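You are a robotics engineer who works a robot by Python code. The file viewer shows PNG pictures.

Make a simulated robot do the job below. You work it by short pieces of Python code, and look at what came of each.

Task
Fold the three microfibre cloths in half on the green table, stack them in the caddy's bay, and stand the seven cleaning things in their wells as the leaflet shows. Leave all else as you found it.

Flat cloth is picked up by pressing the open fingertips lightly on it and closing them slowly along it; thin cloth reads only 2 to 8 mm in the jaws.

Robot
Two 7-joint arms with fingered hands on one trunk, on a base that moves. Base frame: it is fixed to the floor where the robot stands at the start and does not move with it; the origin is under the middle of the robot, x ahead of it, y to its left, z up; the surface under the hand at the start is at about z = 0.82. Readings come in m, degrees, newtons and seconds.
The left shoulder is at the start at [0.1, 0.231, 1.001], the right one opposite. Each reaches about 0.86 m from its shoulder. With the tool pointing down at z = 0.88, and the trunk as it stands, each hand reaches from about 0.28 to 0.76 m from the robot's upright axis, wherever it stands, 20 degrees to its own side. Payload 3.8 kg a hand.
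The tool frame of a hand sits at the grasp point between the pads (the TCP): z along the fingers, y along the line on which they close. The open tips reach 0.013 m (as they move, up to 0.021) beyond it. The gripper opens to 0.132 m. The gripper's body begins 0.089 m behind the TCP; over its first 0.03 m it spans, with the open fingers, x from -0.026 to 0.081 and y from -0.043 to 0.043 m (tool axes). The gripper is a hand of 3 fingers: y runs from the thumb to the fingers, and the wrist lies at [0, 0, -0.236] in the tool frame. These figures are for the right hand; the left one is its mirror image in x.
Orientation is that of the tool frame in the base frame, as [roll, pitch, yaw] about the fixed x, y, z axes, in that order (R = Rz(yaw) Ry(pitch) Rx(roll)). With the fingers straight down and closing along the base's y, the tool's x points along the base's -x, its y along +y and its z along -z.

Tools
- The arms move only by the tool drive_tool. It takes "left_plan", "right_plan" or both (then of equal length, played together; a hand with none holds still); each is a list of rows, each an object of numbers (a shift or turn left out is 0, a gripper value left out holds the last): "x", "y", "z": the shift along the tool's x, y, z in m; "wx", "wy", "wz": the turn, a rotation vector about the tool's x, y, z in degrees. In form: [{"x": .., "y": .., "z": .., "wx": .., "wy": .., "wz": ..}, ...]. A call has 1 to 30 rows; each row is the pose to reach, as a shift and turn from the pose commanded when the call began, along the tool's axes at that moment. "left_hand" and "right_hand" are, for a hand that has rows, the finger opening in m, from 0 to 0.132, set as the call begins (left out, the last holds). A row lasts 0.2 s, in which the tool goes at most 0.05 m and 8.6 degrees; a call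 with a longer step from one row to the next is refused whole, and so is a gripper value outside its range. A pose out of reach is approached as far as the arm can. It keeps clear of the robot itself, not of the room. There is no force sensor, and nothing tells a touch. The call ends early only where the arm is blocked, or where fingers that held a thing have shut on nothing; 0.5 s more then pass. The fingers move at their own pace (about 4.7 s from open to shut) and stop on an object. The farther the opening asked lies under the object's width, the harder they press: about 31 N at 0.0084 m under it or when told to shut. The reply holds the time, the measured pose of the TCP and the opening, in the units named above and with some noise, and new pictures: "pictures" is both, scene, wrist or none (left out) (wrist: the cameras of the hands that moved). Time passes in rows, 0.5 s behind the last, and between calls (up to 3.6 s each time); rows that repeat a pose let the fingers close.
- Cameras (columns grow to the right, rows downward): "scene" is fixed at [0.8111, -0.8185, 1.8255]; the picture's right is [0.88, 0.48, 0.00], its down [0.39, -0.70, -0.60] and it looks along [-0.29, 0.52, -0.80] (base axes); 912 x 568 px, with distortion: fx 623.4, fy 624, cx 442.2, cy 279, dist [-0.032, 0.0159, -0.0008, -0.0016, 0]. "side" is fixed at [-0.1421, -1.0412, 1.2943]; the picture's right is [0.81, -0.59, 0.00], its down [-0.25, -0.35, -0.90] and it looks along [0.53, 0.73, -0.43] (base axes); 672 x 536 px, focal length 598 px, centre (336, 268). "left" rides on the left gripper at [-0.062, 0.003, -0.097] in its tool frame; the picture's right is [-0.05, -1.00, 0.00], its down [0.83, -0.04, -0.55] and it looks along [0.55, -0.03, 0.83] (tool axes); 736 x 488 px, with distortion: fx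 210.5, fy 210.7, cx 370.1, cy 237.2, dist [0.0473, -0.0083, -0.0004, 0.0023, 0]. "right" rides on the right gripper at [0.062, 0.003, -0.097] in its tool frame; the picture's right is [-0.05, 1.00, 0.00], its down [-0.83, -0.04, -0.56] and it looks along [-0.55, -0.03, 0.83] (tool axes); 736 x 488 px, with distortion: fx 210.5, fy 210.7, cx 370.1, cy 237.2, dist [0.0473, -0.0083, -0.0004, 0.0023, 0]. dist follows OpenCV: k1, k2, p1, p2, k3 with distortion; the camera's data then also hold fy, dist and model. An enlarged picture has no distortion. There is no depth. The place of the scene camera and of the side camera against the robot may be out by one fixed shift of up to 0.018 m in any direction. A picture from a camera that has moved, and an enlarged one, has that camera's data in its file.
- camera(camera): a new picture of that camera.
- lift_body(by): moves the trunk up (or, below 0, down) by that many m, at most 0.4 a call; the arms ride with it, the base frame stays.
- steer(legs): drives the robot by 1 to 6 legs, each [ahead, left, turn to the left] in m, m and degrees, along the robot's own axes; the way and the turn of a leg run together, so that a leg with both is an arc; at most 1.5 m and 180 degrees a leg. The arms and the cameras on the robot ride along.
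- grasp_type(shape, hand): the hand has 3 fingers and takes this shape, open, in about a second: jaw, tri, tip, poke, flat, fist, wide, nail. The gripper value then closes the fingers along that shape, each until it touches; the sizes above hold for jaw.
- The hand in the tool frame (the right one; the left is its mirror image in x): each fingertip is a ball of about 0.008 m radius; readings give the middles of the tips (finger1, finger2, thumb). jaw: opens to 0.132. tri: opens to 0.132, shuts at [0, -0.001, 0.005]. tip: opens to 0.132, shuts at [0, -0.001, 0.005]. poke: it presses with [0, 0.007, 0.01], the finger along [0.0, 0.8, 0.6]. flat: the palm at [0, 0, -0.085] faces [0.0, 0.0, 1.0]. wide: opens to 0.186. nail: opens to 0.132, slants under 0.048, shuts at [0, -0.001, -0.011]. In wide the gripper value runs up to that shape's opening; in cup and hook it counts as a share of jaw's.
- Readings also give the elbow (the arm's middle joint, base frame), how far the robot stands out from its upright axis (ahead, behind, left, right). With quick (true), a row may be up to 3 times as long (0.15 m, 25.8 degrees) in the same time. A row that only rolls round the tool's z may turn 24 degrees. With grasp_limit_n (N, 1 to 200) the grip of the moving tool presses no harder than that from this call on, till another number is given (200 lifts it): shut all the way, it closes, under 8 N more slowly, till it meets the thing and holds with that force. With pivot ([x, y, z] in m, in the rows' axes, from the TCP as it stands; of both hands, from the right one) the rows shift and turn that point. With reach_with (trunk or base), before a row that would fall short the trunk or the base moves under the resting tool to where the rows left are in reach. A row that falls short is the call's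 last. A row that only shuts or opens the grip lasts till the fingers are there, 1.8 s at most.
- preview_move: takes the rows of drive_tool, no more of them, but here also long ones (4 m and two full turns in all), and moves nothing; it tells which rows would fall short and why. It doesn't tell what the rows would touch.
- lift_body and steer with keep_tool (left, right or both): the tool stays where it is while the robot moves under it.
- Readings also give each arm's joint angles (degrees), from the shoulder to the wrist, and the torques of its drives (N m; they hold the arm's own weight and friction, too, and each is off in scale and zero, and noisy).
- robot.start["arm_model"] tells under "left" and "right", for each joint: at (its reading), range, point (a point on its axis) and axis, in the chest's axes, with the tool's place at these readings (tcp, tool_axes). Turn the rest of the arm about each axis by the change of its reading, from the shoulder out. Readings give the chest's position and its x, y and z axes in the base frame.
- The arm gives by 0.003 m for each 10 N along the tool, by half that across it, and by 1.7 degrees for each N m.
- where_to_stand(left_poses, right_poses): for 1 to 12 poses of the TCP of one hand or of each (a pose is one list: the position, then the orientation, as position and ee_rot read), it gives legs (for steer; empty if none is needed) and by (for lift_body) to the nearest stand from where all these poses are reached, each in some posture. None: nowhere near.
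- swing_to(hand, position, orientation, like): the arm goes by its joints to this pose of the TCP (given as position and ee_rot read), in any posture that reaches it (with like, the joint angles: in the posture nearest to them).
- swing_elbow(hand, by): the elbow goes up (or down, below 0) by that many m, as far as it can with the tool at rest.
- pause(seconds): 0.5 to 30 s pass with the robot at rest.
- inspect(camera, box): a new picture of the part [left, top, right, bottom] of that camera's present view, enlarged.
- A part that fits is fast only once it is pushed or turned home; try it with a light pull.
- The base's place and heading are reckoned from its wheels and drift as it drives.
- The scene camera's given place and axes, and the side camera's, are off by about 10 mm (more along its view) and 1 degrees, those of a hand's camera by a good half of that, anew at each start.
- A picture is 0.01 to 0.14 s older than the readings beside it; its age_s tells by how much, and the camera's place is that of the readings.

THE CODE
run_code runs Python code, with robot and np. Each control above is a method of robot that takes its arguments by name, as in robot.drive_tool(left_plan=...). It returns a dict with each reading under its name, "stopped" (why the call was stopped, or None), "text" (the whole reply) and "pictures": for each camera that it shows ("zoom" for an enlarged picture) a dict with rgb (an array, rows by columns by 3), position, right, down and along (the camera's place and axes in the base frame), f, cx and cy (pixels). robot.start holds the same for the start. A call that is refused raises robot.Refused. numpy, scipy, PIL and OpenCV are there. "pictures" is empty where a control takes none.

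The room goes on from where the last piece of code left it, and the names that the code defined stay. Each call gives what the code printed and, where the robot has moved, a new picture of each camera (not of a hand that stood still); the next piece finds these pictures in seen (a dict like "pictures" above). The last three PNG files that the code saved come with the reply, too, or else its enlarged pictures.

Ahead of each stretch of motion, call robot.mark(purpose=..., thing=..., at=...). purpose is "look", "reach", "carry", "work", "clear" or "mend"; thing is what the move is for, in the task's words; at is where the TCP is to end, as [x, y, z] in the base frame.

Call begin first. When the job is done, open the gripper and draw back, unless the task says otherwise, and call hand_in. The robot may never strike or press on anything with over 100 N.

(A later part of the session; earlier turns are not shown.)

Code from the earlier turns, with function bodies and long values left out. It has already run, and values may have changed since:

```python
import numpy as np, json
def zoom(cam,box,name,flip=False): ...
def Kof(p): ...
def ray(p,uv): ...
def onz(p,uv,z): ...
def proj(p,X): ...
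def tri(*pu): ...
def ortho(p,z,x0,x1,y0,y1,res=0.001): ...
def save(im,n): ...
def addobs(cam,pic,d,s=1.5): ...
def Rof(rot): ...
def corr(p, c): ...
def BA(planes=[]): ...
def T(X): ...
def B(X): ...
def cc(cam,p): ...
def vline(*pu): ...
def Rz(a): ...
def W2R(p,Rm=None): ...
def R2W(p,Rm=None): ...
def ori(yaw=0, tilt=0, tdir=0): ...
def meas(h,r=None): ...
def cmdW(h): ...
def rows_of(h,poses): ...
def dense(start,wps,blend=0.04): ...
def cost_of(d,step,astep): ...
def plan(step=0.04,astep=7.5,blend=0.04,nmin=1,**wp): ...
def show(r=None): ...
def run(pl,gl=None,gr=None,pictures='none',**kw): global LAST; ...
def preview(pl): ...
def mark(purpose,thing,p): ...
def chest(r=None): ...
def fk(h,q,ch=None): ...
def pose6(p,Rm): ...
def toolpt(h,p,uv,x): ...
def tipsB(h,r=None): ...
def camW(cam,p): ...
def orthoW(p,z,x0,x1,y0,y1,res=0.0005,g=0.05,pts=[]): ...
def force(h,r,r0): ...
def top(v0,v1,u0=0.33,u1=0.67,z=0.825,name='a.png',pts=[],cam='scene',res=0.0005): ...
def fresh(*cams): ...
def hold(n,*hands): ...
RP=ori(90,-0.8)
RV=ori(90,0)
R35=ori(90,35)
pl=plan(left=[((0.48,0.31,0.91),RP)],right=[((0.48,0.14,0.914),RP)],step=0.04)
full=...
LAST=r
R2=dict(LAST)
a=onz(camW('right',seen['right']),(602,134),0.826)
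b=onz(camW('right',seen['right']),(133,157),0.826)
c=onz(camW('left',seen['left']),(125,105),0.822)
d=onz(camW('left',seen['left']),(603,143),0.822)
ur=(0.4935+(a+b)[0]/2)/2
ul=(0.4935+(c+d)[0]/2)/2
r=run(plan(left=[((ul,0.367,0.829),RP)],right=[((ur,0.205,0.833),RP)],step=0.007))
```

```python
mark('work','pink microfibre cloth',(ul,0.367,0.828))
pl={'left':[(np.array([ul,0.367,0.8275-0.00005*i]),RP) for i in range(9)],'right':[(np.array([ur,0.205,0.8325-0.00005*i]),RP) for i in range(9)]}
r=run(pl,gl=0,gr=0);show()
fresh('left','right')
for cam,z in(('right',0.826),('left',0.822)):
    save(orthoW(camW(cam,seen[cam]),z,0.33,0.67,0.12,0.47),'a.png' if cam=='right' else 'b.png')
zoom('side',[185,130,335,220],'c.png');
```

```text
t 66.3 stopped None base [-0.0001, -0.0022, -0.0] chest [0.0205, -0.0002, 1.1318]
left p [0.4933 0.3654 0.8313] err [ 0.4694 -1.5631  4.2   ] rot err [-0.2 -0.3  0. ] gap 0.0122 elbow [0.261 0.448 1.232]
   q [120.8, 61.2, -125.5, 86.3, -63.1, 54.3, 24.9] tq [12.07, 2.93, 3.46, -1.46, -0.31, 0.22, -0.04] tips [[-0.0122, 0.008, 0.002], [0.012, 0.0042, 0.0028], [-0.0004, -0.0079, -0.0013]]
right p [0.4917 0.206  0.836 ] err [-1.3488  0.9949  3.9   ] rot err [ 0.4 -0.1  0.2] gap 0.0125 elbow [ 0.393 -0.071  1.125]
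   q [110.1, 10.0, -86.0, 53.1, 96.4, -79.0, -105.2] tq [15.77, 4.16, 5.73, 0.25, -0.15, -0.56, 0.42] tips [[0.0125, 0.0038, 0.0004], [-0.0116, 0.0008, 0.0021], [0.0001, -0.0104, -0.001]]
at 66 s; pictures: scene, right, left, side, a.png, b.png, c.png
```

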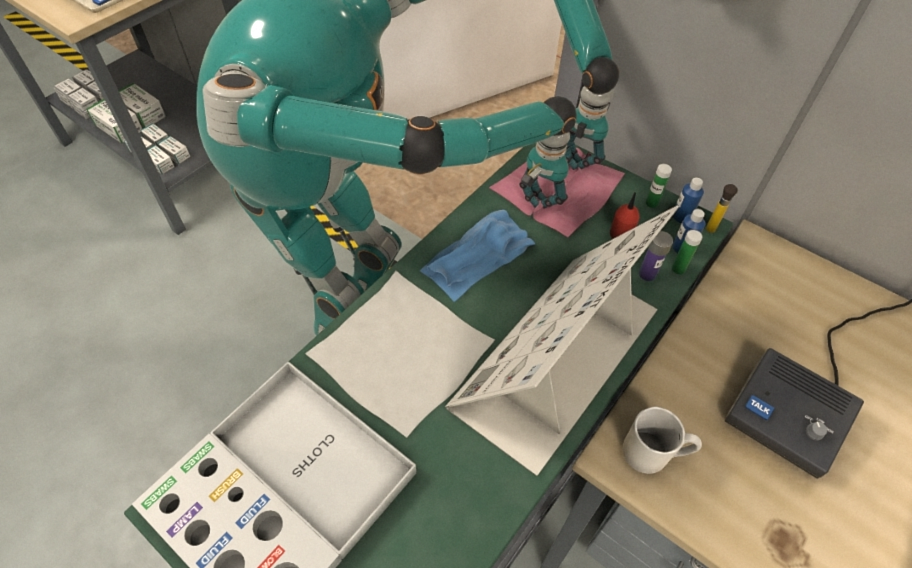

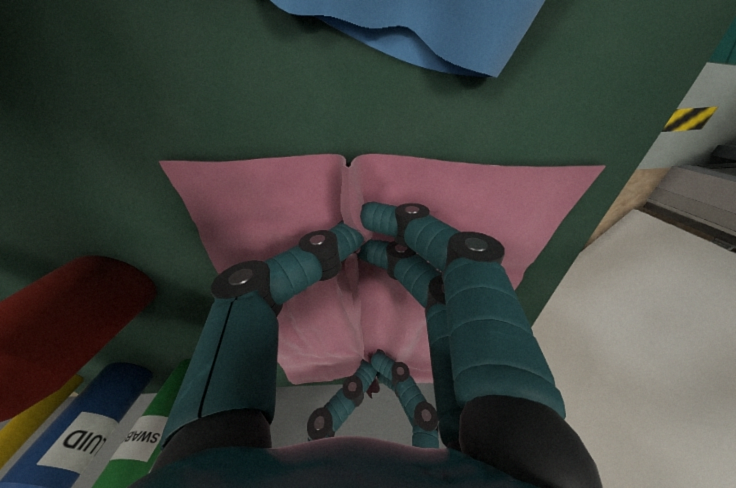

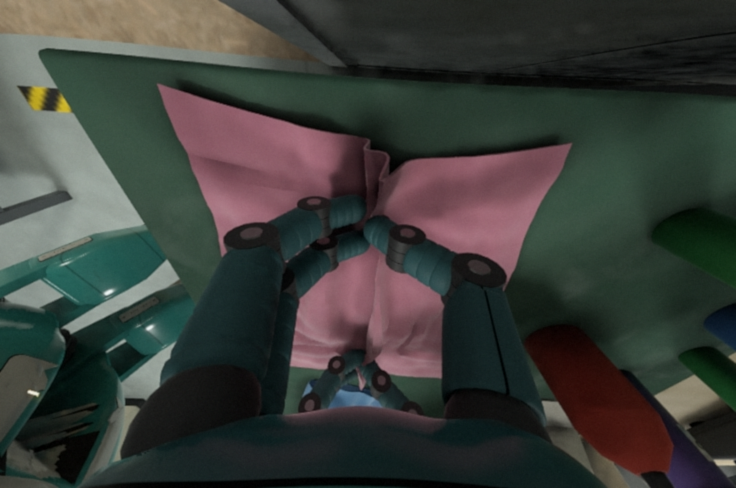

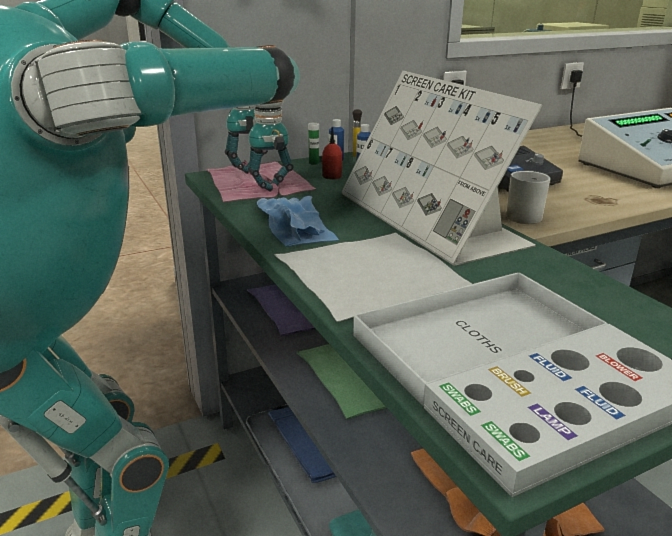

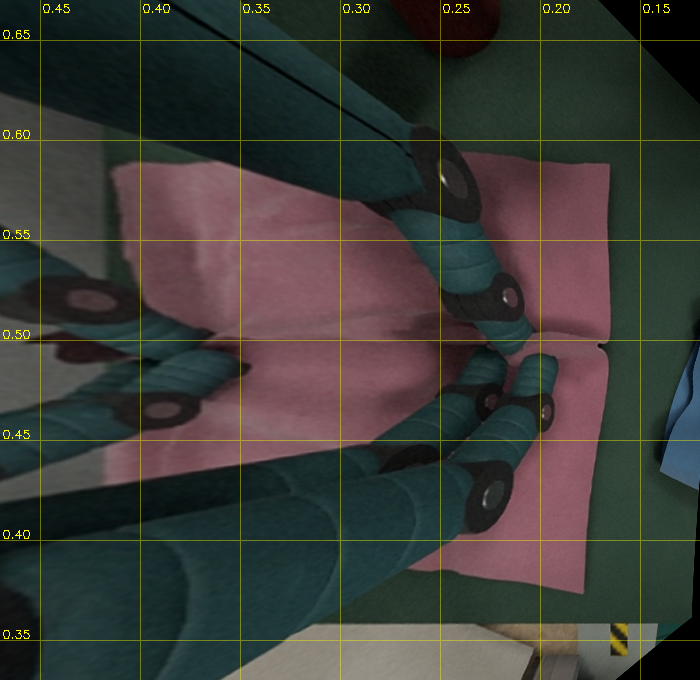

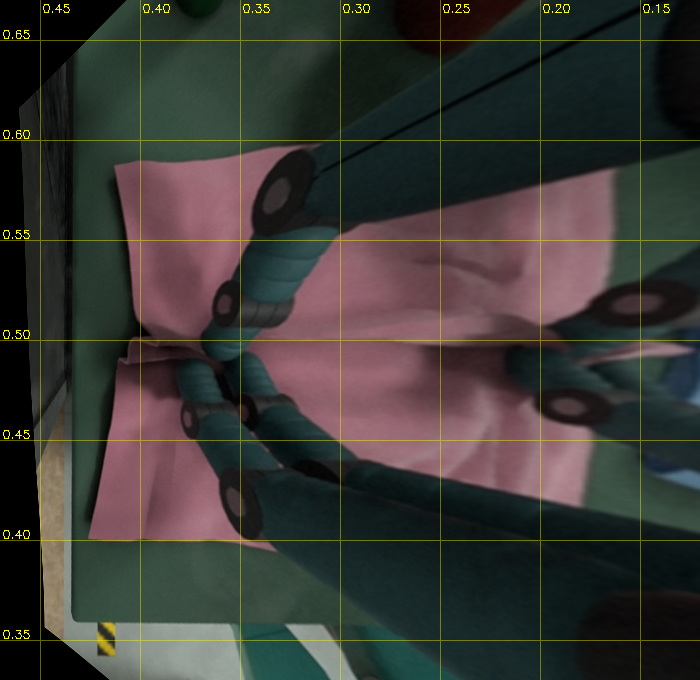

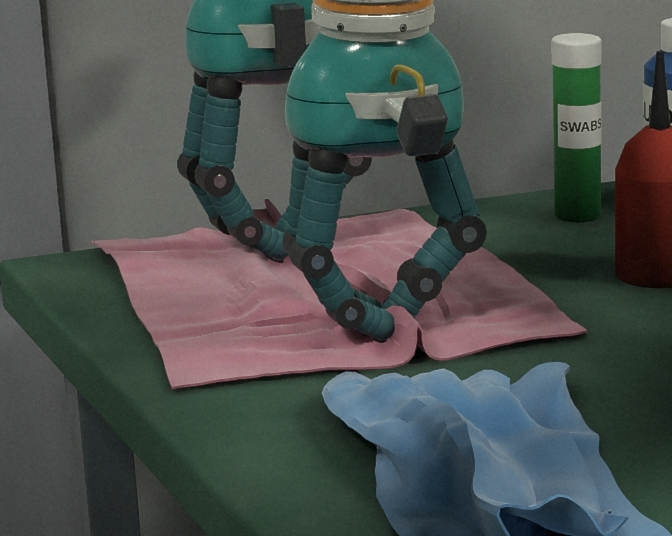

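```python
mark('mend','pink microfibre cloth',(ur,0.205,0.834))
pl={'right':[(np.array([ur,0.205,0.833+0.0002*i]),RP) for i in range(9)]}
r=run(pl,gr=0.05);show()
fresh('right')
save(orthoW(camW('right',seen['right']),0.826,0.33,0.67,0.12,0.47),'a.png')
zoom('side',[185,130,335,220],'c.png');
```

```text
t 70.4 stopped None base [-0.0001, -0.0022, -0.0] chest [0.0206, -0.0003, 1.1317]
left p [0.4934 0.3656 0.8318] err [ 0.5512 -1.4477  4.7   ] rot err [-0.2 -0.2  0. ] gap 0.0092 elbow [0.26  0.448 1.232]
   q [120.9, 61.2, -125.5, 86.4, -63.1, 54.4, 24.9] tq [11.94, 2.67, 3.15, -1.58, -0.29, 0.08, 0.02] tips [[-0.0118, 0.0069, 0.0032], [0.0124, 0.004, 0.0031], [-0.0003, -0.0072, 0.0003]]
right p [0.492  0.2048 0.837 ] err [-1.0481 -0.1711  2.4   ] rot err [0.1 0.1 0.1] gap 0.0538 elbow [ 0.393 -0.071  1.125]
   q [110.2, 10.1, -85.8, 52.9, 96.6, -79.4, -105.3] tq [16.95, 4.33, 6.17, 0.47, -0.3, 0.11, 0.45] tips [[0.0123, 0.0349, 0.0056], [-0.0119, 0.0352, 0.0058], [-0.0002, -0.0361, 0.0033]]
at 70 s; pictures: scene, right, side, a.png, c.png
```

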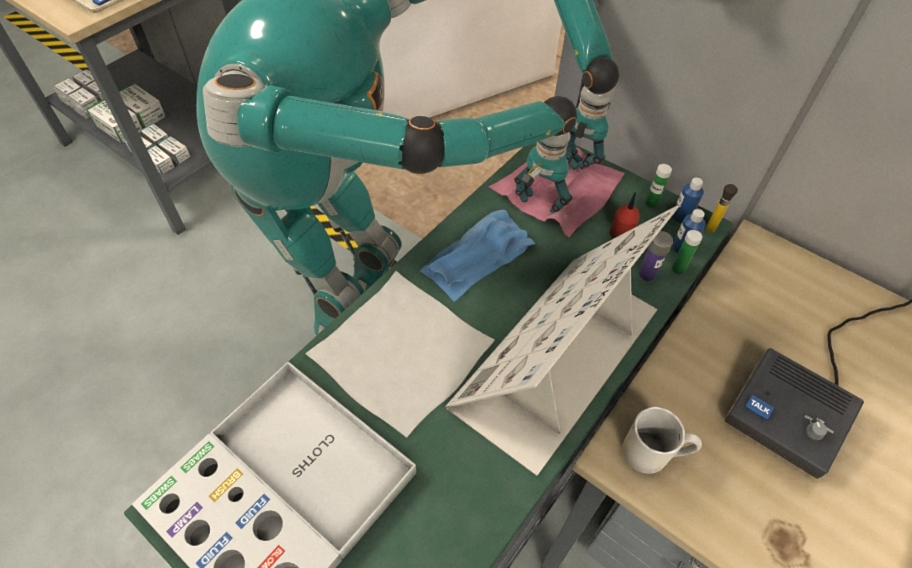

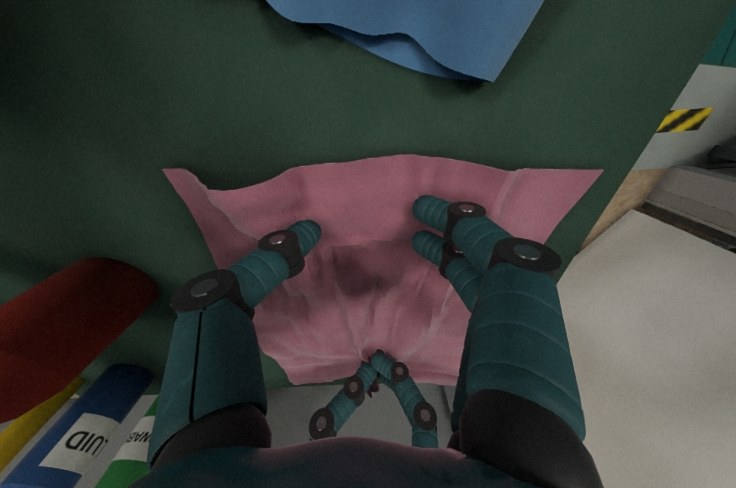

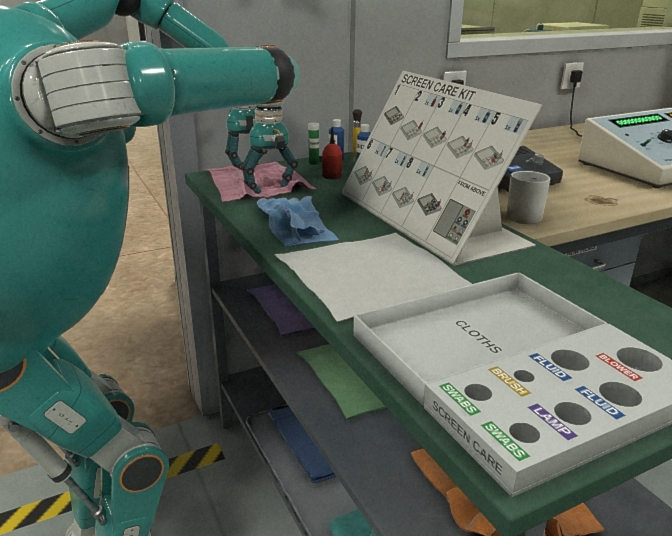

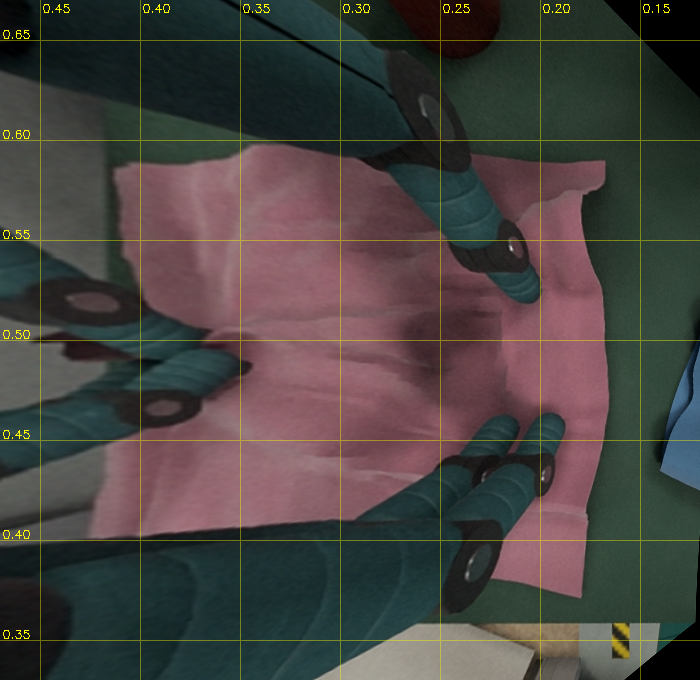

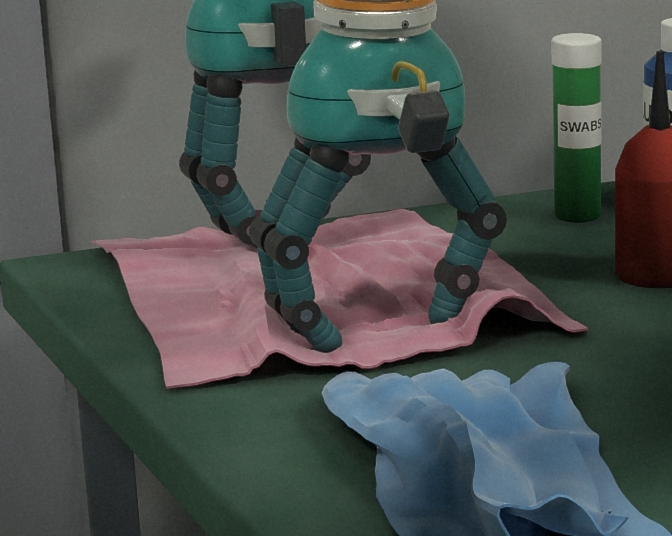

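```python
RP=ori(90,-0.2)
mark('work','pink microfibre cloth',(ur,0.205,0.832))
r=run(plan(right=[((ur,0.205,0.8315),RP)]));show();print(force('right',r,R2))
pl={'right':[(np.array([ur,0.205,0.8315-0.00005*i]),RP) for i in range(5)]}
r=run(pl,gr=0.03);show();print(force('right',r,R2))
fresh('right')
save(orthoW(camW('right',seen['right']),0.826,0.33,0.67,0.12,0.47),'a.png')
zoom('side',[185,130,335,220],'c.png');
```

```text
t 71.1 stopped None base [-0.0001, -0.0022, -0.0] chest [0.0201, -0.0004, 1.1319]
left p [0.4933 0.3654 0.8318] err [ 0.4694 -1.5631  4.7   ] rot err [-0.1 -0.3  0. ] gap 0.0092 elbow [0.261 0.448 1.232]
   q [120.9, 61.2, -125.5, 86.3, -63.1, 54.3, 24.9] tq [11.93, 2.73, 3.28, -1.12, -0.24, 0.14, 0.01] tips [[-0.0118, 0.0069, 0.0032], [0.0124, 0.004, 0.0031], [-0.0003, -0.0072, 0.0003]]
right p [0.4921 0.2049 0.8368] err [-0.9663 -0.0556  5.3   ] rot err [0.1 0.3 0.2] gap 0.0528 elbow [ 0.393 -0.071  1.126]
   q [110.2, 10.1, -86.0, 53.2, 96.1, -79.2, -104.9] tq [15.28, 2.89, 5.32, -0.27, -0.37, 0.33, 0.39] tips [[0.0123, 0.0349, 0.0056], [-0.0124, 0.0332, 0.0052], [0.0005, -0.0346, 0.0035]]
[-2.  -1.7 10.3]
t 77.1 stopped None base [-0.0001, -0.0022, -0.0] chest [0.0198, -0.0004, 1.1318]
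left p [0.4932 0.3655 0.8319] err [ 0.354  -1.4814  4.8   ] rot err [-0.1 -0.3  0. ] gap 0.0089 elbow [0.261 0.448 1.232]
   q [120.9, 61.2, -125.5, 86.3, -63.1, 54.3, 24.9] tq [12.36, 2.51, 3.45, -1.06, -0.27, 0.2, 0.03] tips [[-0.0118, 0.0069, 0.0032], [0.0124, 0.004, 0.0031], [-0.0003, -0.0072, 0.0003]]
right p [0.4903 0.2049 0.837 ] err [-2.7912 -0.0632  5.7   ] rot err [0.1 0.3 0.1] gap 0.0505 elbow [ 0.393 -0.071  1.126]
   q [110.2, 10.2, -86.0, 53.6, 96.1, -79.2, -104.6] tq [14.65, 5.01, 4.9, -0.31, -1.12, 0.71, 0.33] tips [[0.0113, 0.0329, 0.0047], [-0.0124, 0.0332, 0.0052], [0.0005, -0.0346, 0.0035]]
[-4.5 -0.5 11.4]
at 77 s; pictures: scene, right, side, a.png, c.png
```

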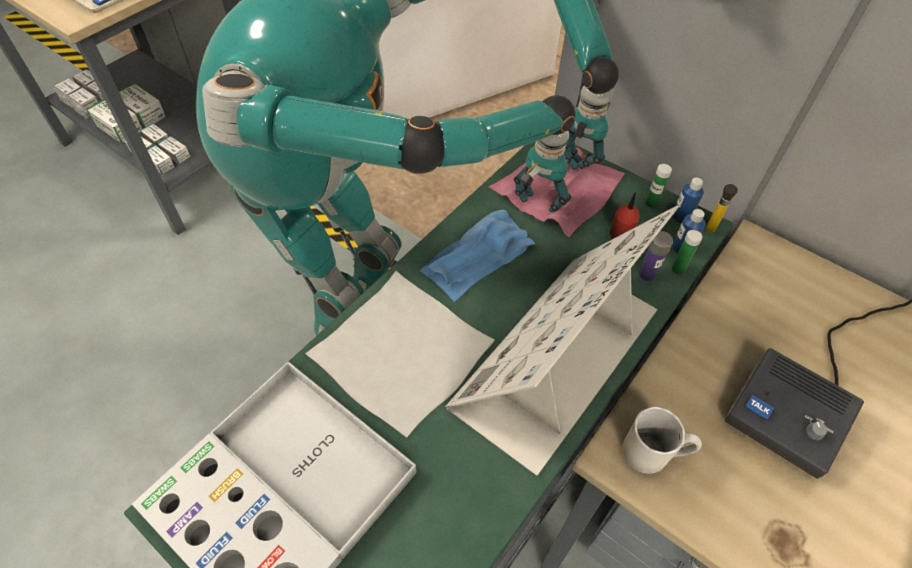

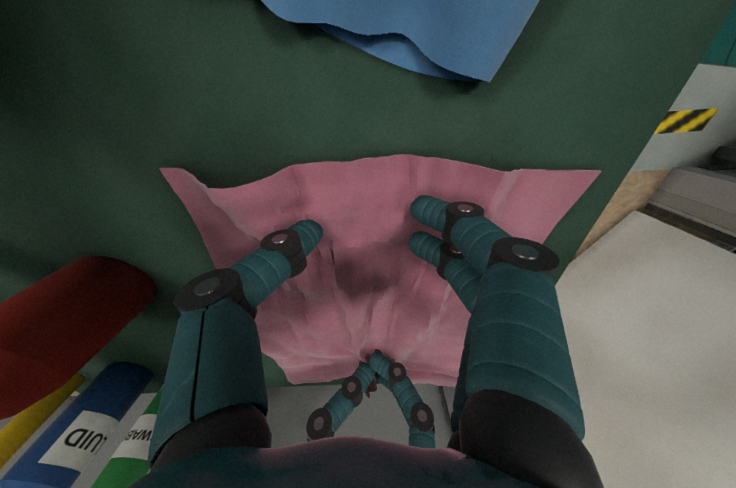

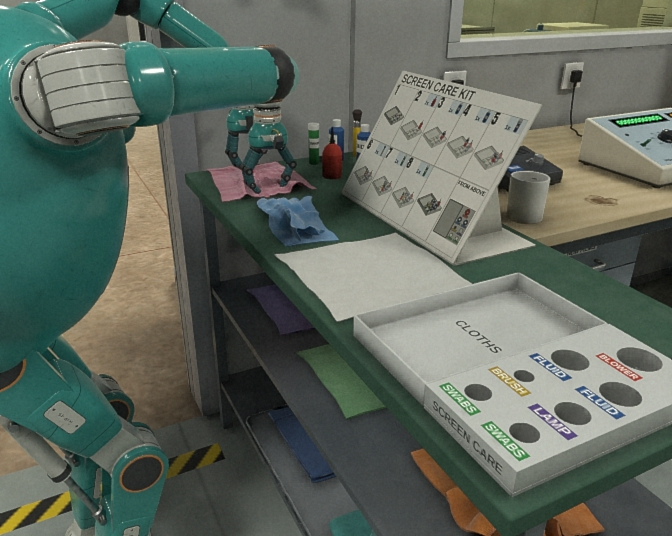

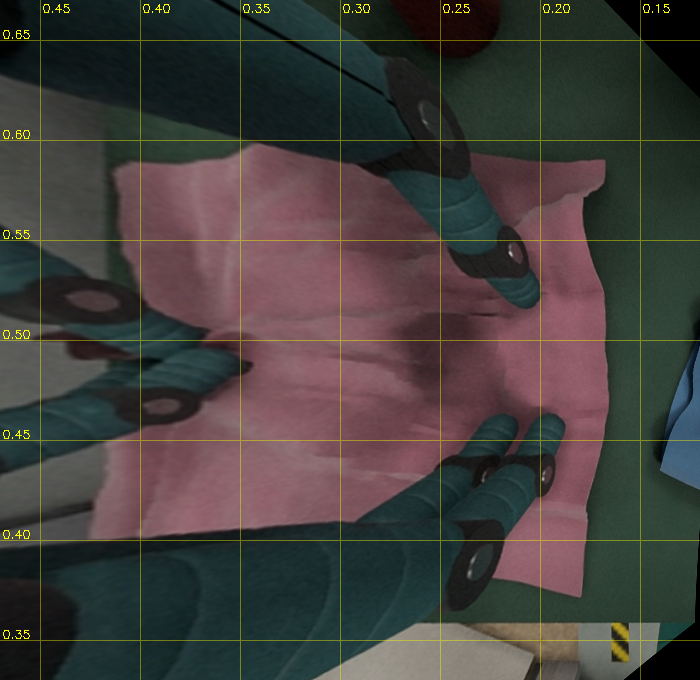

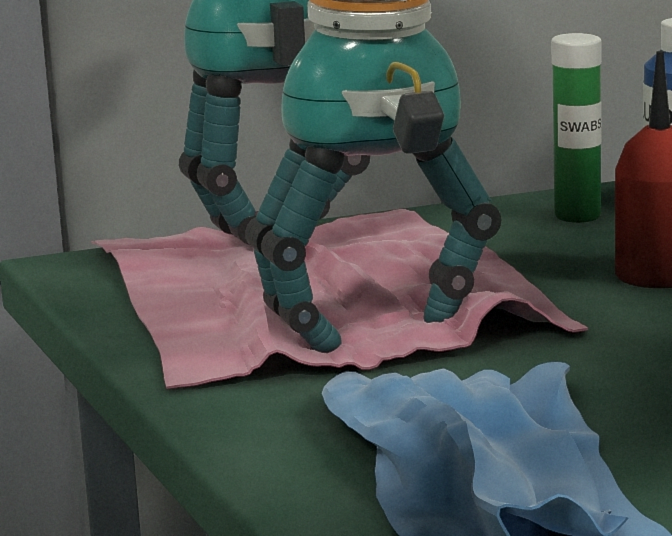

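```python
RP=ori(90,-0.4)
pl={'right':[(np.array([ur,0.205,0.8335-0.00015*i]),RP) for i in range(10)]}
r=run(pl,gr=0);show();print(force('right',r,R2))
fresh('right')
save(orthoW(camW('right',seen['right']),0.826,0.33,0.67,0.12,0.47),'a.png')
zoom('side',[185,130,335,220],'c.png');
```

```text
t 79.7 stopped None base [-0.0001, -0.0022, -0.0] chest [0.0203, -0.0003, 1.1318]
left p [0.4932 0.3656 0.8319] err [ 0.4357 -1.3659  4.8   ] rot err [-0.2 -0.2  0. ] gap 0.0089 elbow [0.26  0.448 1.232]
   q [120.9, 61.2, -125.5, 86.4, -63.1, 54.4, 24.9] tq [11.66, 2.55, 3.35, -1.43, -0.33, -0.01, 0.01] tips [[-0.0118, 0.0069, 0.0032], [0.0124, 0.004, 0.0031], [-0.0003, -0.0072, 0.0003]]
right p [0.4927 0.205  0.8368] err [-0.3749  0.0455  4.65  ] rot err [0.2 0.2 0.1] gap 0.0502 elbow [ 0.393 -0.071  1.125]
   q [110.1, 10.1, -85.8, 53.1, 96.1, -79.3, -105.1] tq [14.81, 2.73, 5.22, 0.12, -0.16, -0.1, 0.5] tips [[0.0118, 0.0312, 0.0044], [-0.0112, 0.0337, 0.0057], [0.0005, -0.0346, 0.0035]]
[-0.5 -0.2 10.1]
at 80 s; pictures: scene, side, a.png, c.png
```

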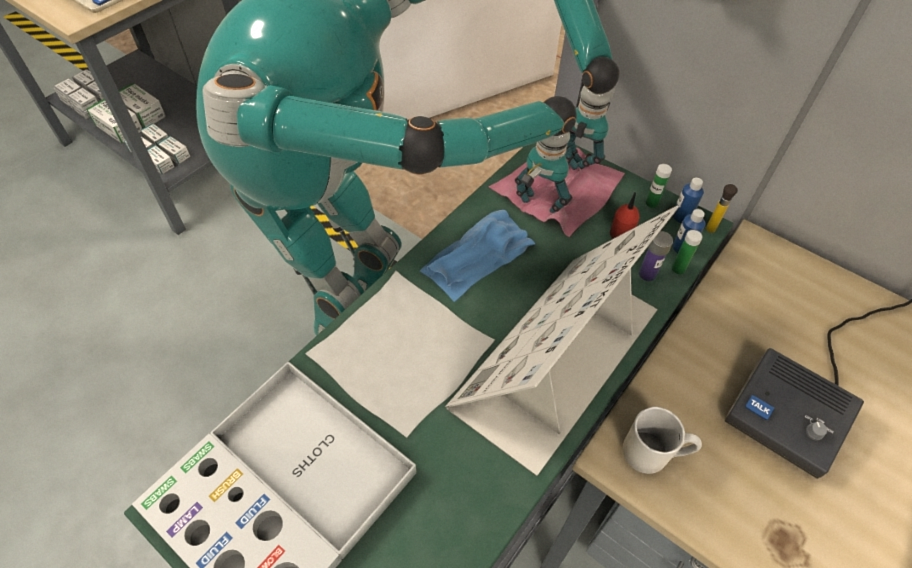

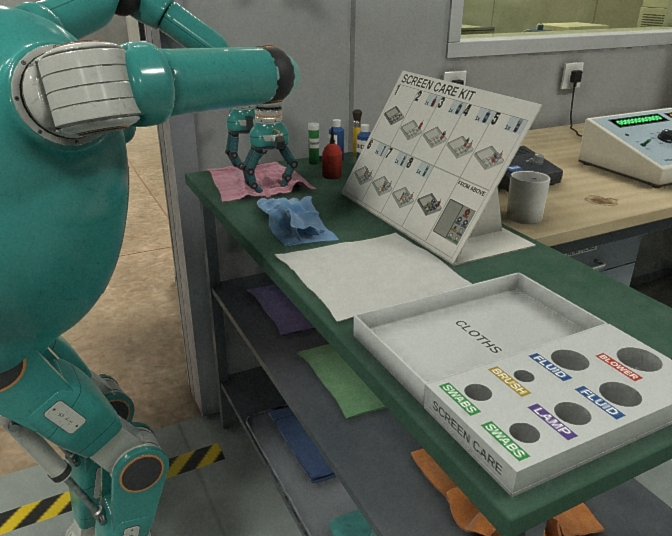

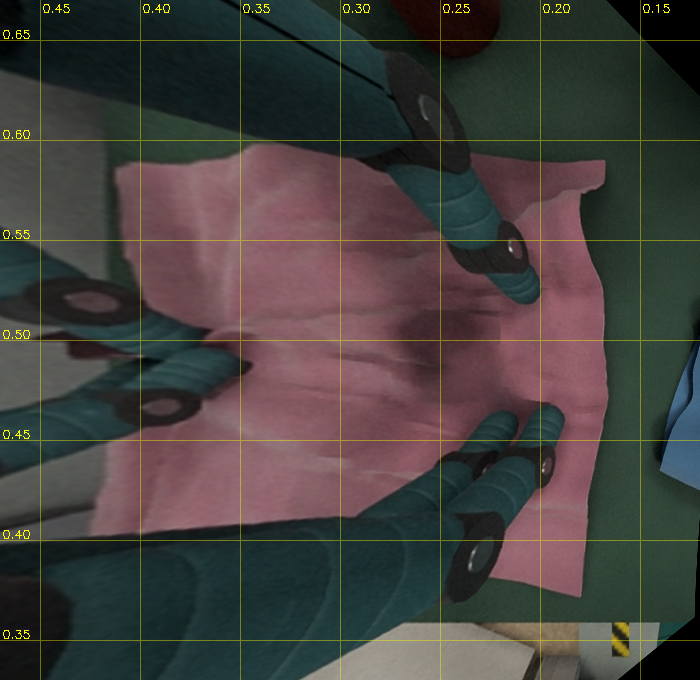

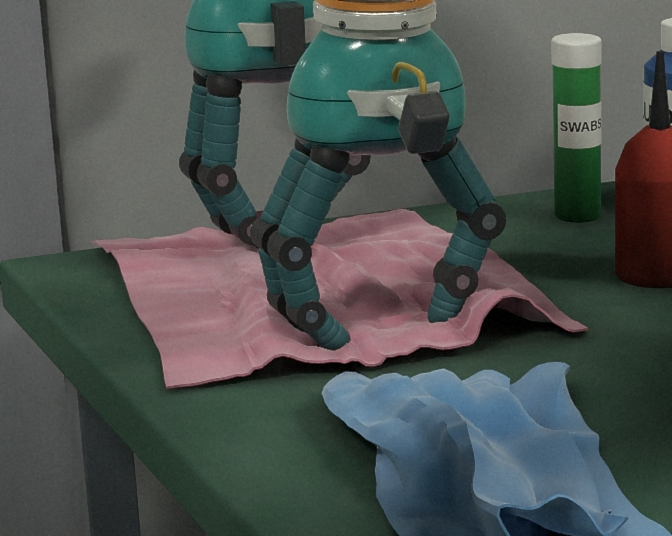

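```python
zs_=[0.8355,0.8362,0.8358,0.8354,0.835,0.8347,0.8344,0.8341,0.8338,0.8335]
pl={'right':[(np.array([ur,0.205,z]),RP) for z in zs_]}
r=run(pl,gr=0);show();print(force('right',r,R2))
fresh('right')
save(orthoW(camW('right',seen['right']),0.826,0.33,0.67,0.12,0.47),'a.png')
zoom('side',[185,130,335,220],'c.png');
```

```text
t 82.1 stopped None base [-0.0001, -0.0022, -0.0] chest [0.0205, -0.0004, 1.1318]
left p [0.4933 0.3657 0.8319] err [ 0.5343 -1.3491  4.8   ] rot err [-0.2 -0.2  0. ] gap 0.0089 elbow [0.26  0.448 1.232]
   q [120.9, 61.2, -125.5, 86.4, -63.1, 54.4, 24.9] tq [11.65, 2.43, 3.11, -1.24, -0.29, -0.01, 0.01] tips [[-0.0118, 0.0069, 0.0032], [0.0124, 0.004, 0.0031], [-0.0003, -0.0072, 0.0003]]
right p [0.4931 0.2046 0.8369] err [ 0.005  -0.3968  3.4   ] rot err [0.1 0.2 0.1] gap 0.0505 elbow [ 0.393 -0.071  1.125]
   q [110.1, 10.1, -85.7, 53.0, 96.1, -79.5, -105.1] tq [15.8, 2.63, 6.15, 0.23, 0.2, -0.03, 0.39] tips [[0.012, 0.034, 0.0043], [-0.0122, 0.0324, 0.005], [0.0002, -0.0336, 0.0037]]
[ 0.2 -0.6  7.7]
at 82 s; pictures: scene, side, a.png, c.png
```

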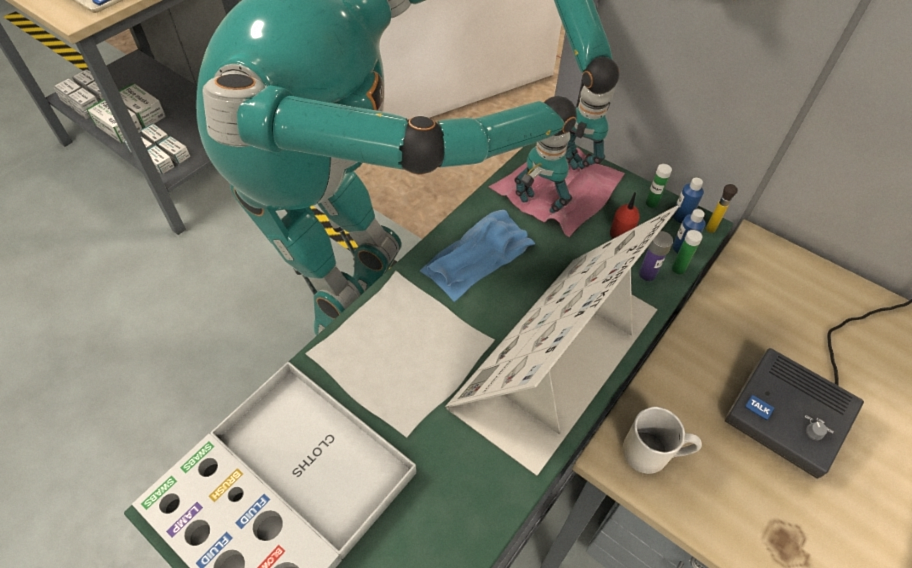

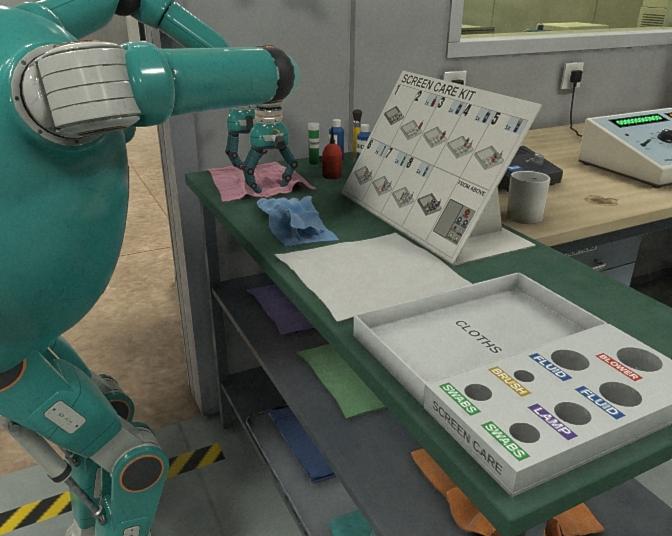

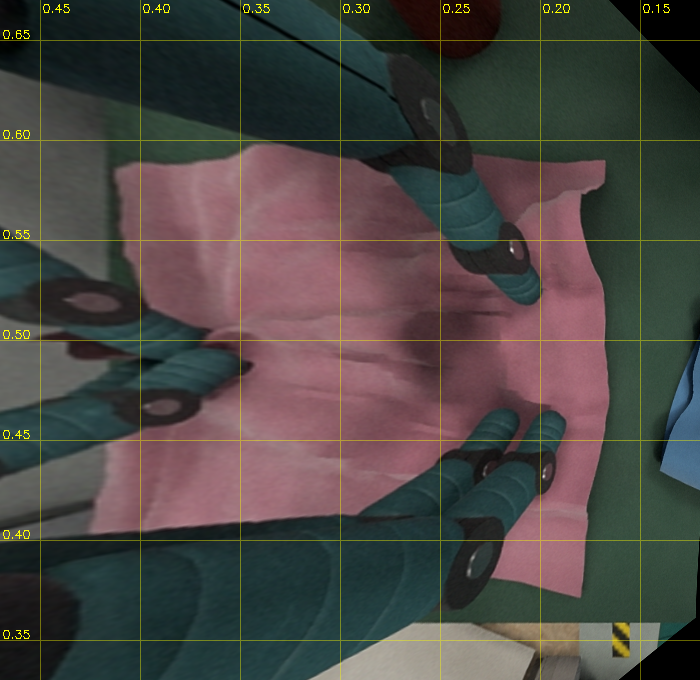

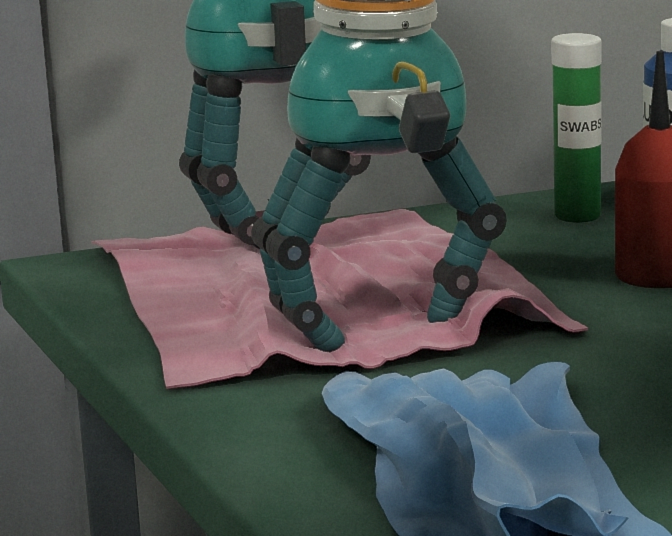

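```python
mark('mend','pink microfibre cloth',(ur,0.205,0.834))
pl={'right':[(np.array([ur-0.002,0.205,z]),RP) for z in [0.839,0.843,0.844,0.844,0.842,0.838,0.835,0.834]]}
r=run(pl,gr=0.056);show();print(force('right',r,R2))
mark('work','pink microfibre cloth',(ur,0.205,0.833))
pl={'right':[(np.array([ur-0.002,0.205,0.834-0.00015*i]),RP) for i in range(11)]}
r=run(pl,gr=0);show();print(force('right',r,R2))
fresh('right')
save(orthoW(camW('right',seen['right']),0.826,0.33,0.67,0.12,0.47),'a.png')
zoom('side',[185,130,335,220],'c.png');
```

```text
t 83.9 stopped None base [-0.0001, -0.0022, -0.0] chest [0.0205, -0.0003, 1.1318]
left p [0.4933 0.3657 0.832 ] err [ 0.5343 -1.3491  4.9   ] rot err [-0.2 -0.2  0. ] gap 0.0089 elbow [0.26  0.448 1.232]
   q [120.9, 61.2, -125.5, 86.4, -63.1, 54.4, 24.9] tq [11.32, 2.01, 3.39, -1.74, -0.35, -0.02, 0.01] tips [[-0.0118, 0.0069, 0.0032], [0.0124, 0.004, 0.0031], [-0.0003, -0.0072, 0.0003]]
right p [0.4902 0.2047 0.8366] err [-0.856  -0.2772  2.6   ] rot err [0.1 0.1 0.1] gap 0.0564 elbow [ 0.393 -0.072  1.125]
   q [110.0, 10.3, -85.5, 53.9, 95.6, -79.5, -104.4] tq [16.3, 3.3, 6.36, 0.22, -0.15, 0.26, 0.39] tips [[0.0122, 0.0358, 0.0052], [-0.0128, 0.0362, 0.005], [-0.0008, -0.0369, 0.0037]]
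[-0.8 -0.9  7.1]
t 89.4 stopped None base [-0.0001, -0.0022, -0.0] chest [0.0202, -0.0004, 1.1318]
left p [0.4932 0.3656 0.8319] err [ 0.4357 -1.3659  4.8   ] rot err [-0.1 -0.3  0. ] gap 0.0089 elbow [0.26  0.448 1.232]
   q [120.9, 61.2, -125.5, 86.3, -63.1, 54.4, 24.9] tq [11.7, 2.44, 3.57, -1.28, -0.34, 0.13, -0.03] tips [[-0.0118, 0.0069, 0.0032], [0.0124, 0.004, 0.0031], [-0.0003, -0.0072, 0.0003]]
right p [0.4894 0.2052 0.837 ] err [-1.6471  0.1963  4.5   ] rot err [0.3 0.2 0.2] gap 0.0007 elbow [ 0.393 -0.073  1.125]
   q [109.9, 10.4, -85.3, 54.1, 95.5, -79.4, -104.4] tq [15.06, 3.88, 6.11, -0.16, -0.48, 0.17, 0.39] tips [[0.0126, 0.0129, 0.0019], [-0.0126, 0.0109, 0.0047], [0.0004, 0.0015, 0.002]]
[-1.9 -0.5  9.2]
at 89 s; pictures: scene, right, side, a.png, c.png
```

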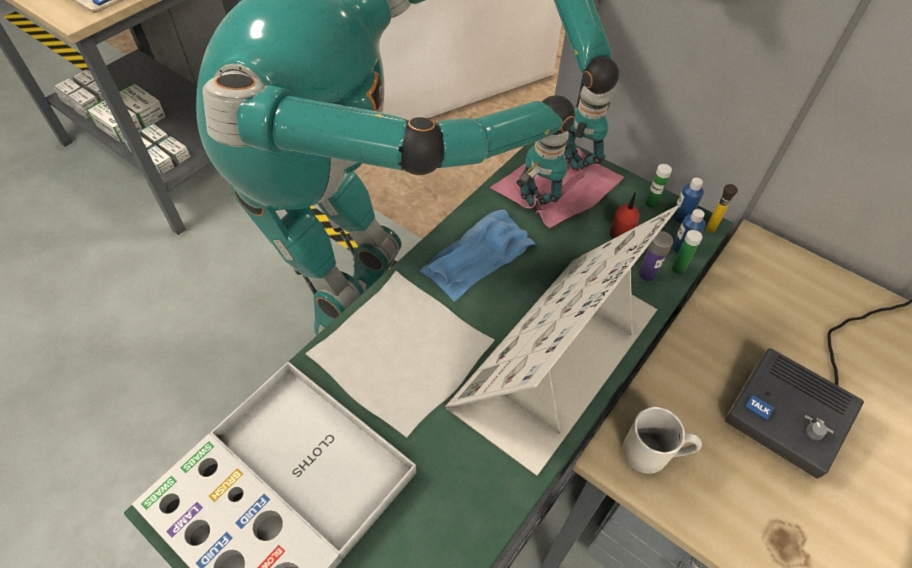

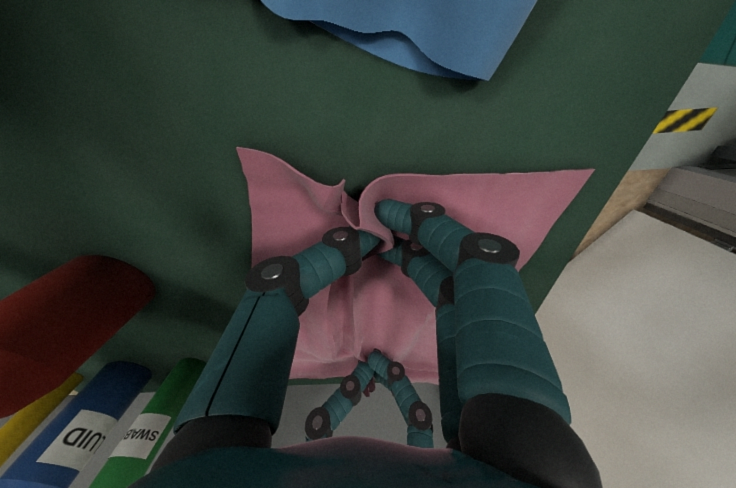

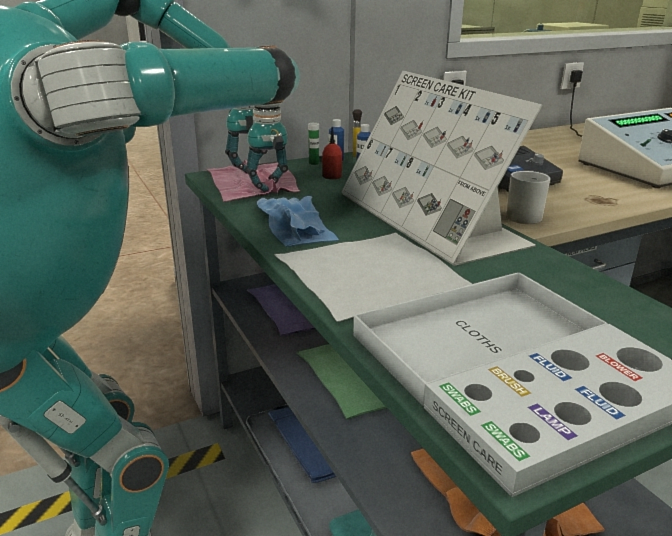

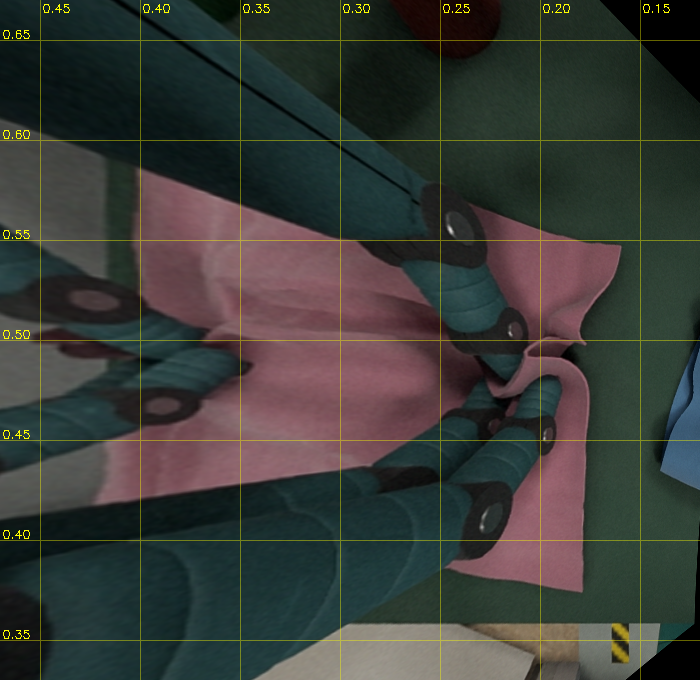

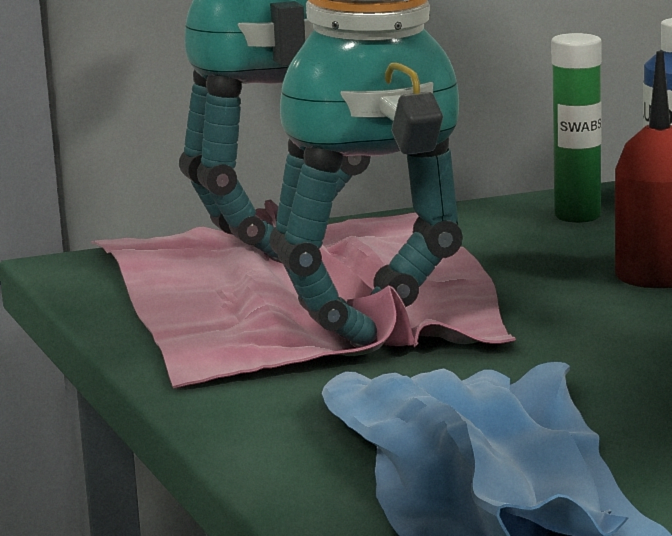

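```python
mark('work','pink microfibre cloth',(0.54,0.355,0.955))
r=run(plan(left=[((0.495,0.36,0.87),RV),((0.505,0.353,0.935),RV),((0.54,0.35,0.957),RV)],right=[((0.493,0.202,0.874),RV),((0.505,0.195,0.939),RV),((0.54,0.192,0.961),RV)],step=0.018));show()
zoom('side',[215,90,375,220],'a.png');zoom('scene',[500,100,660,240],'b.png');zoom('right',[230,100,480,400],'c.png');
```

```text
t 92.0 stopped None base [-0.0001, -0.0022, -0.0] chest [0.0207, 0.0, 1.1334]
left p [0.5403 0.3497 0.9577] err [ 0.2978 -0.2656  0.7   ] rot err [-0.1 -0.   0.2] gap 0.0007 elbow [0.262 0.425 1.273]
   q [128.9, 58.8, -119.0, 74.8, -56.7, 71.5, 20.0] tq [16.45, 3.25, 5.74, -2.65, -0.16, -0.02, 0.05] tips [[-0.0114, 0.007, 0.0037], [0.0125, -0.0053, 0.0002], [0.0003, -0.0023, -0.0008]]
right p [0.5399 0.1911 0.9613] err [-0.0798 -0.8971  0.3   ] rot err [-0.2 -0.   0. ] gap 0.0003 elbow [ 0.385 -0.064  1.189]
   q [120.0, 11.6, -81.0, 41.3, 101.3, -90.7, -115.6] tq [19.6, 4.93, 6.48, -0.22, -0.05, -0.02, 0.42] tips [[0.0126, 0.0129, 0.0019], [-0.0126, 0.0109, 0.0047], [0.0004, 0.0015, 0.002]]
at 93 s; pictures: scene, right, left, side, a.png, b.png, c.png
```

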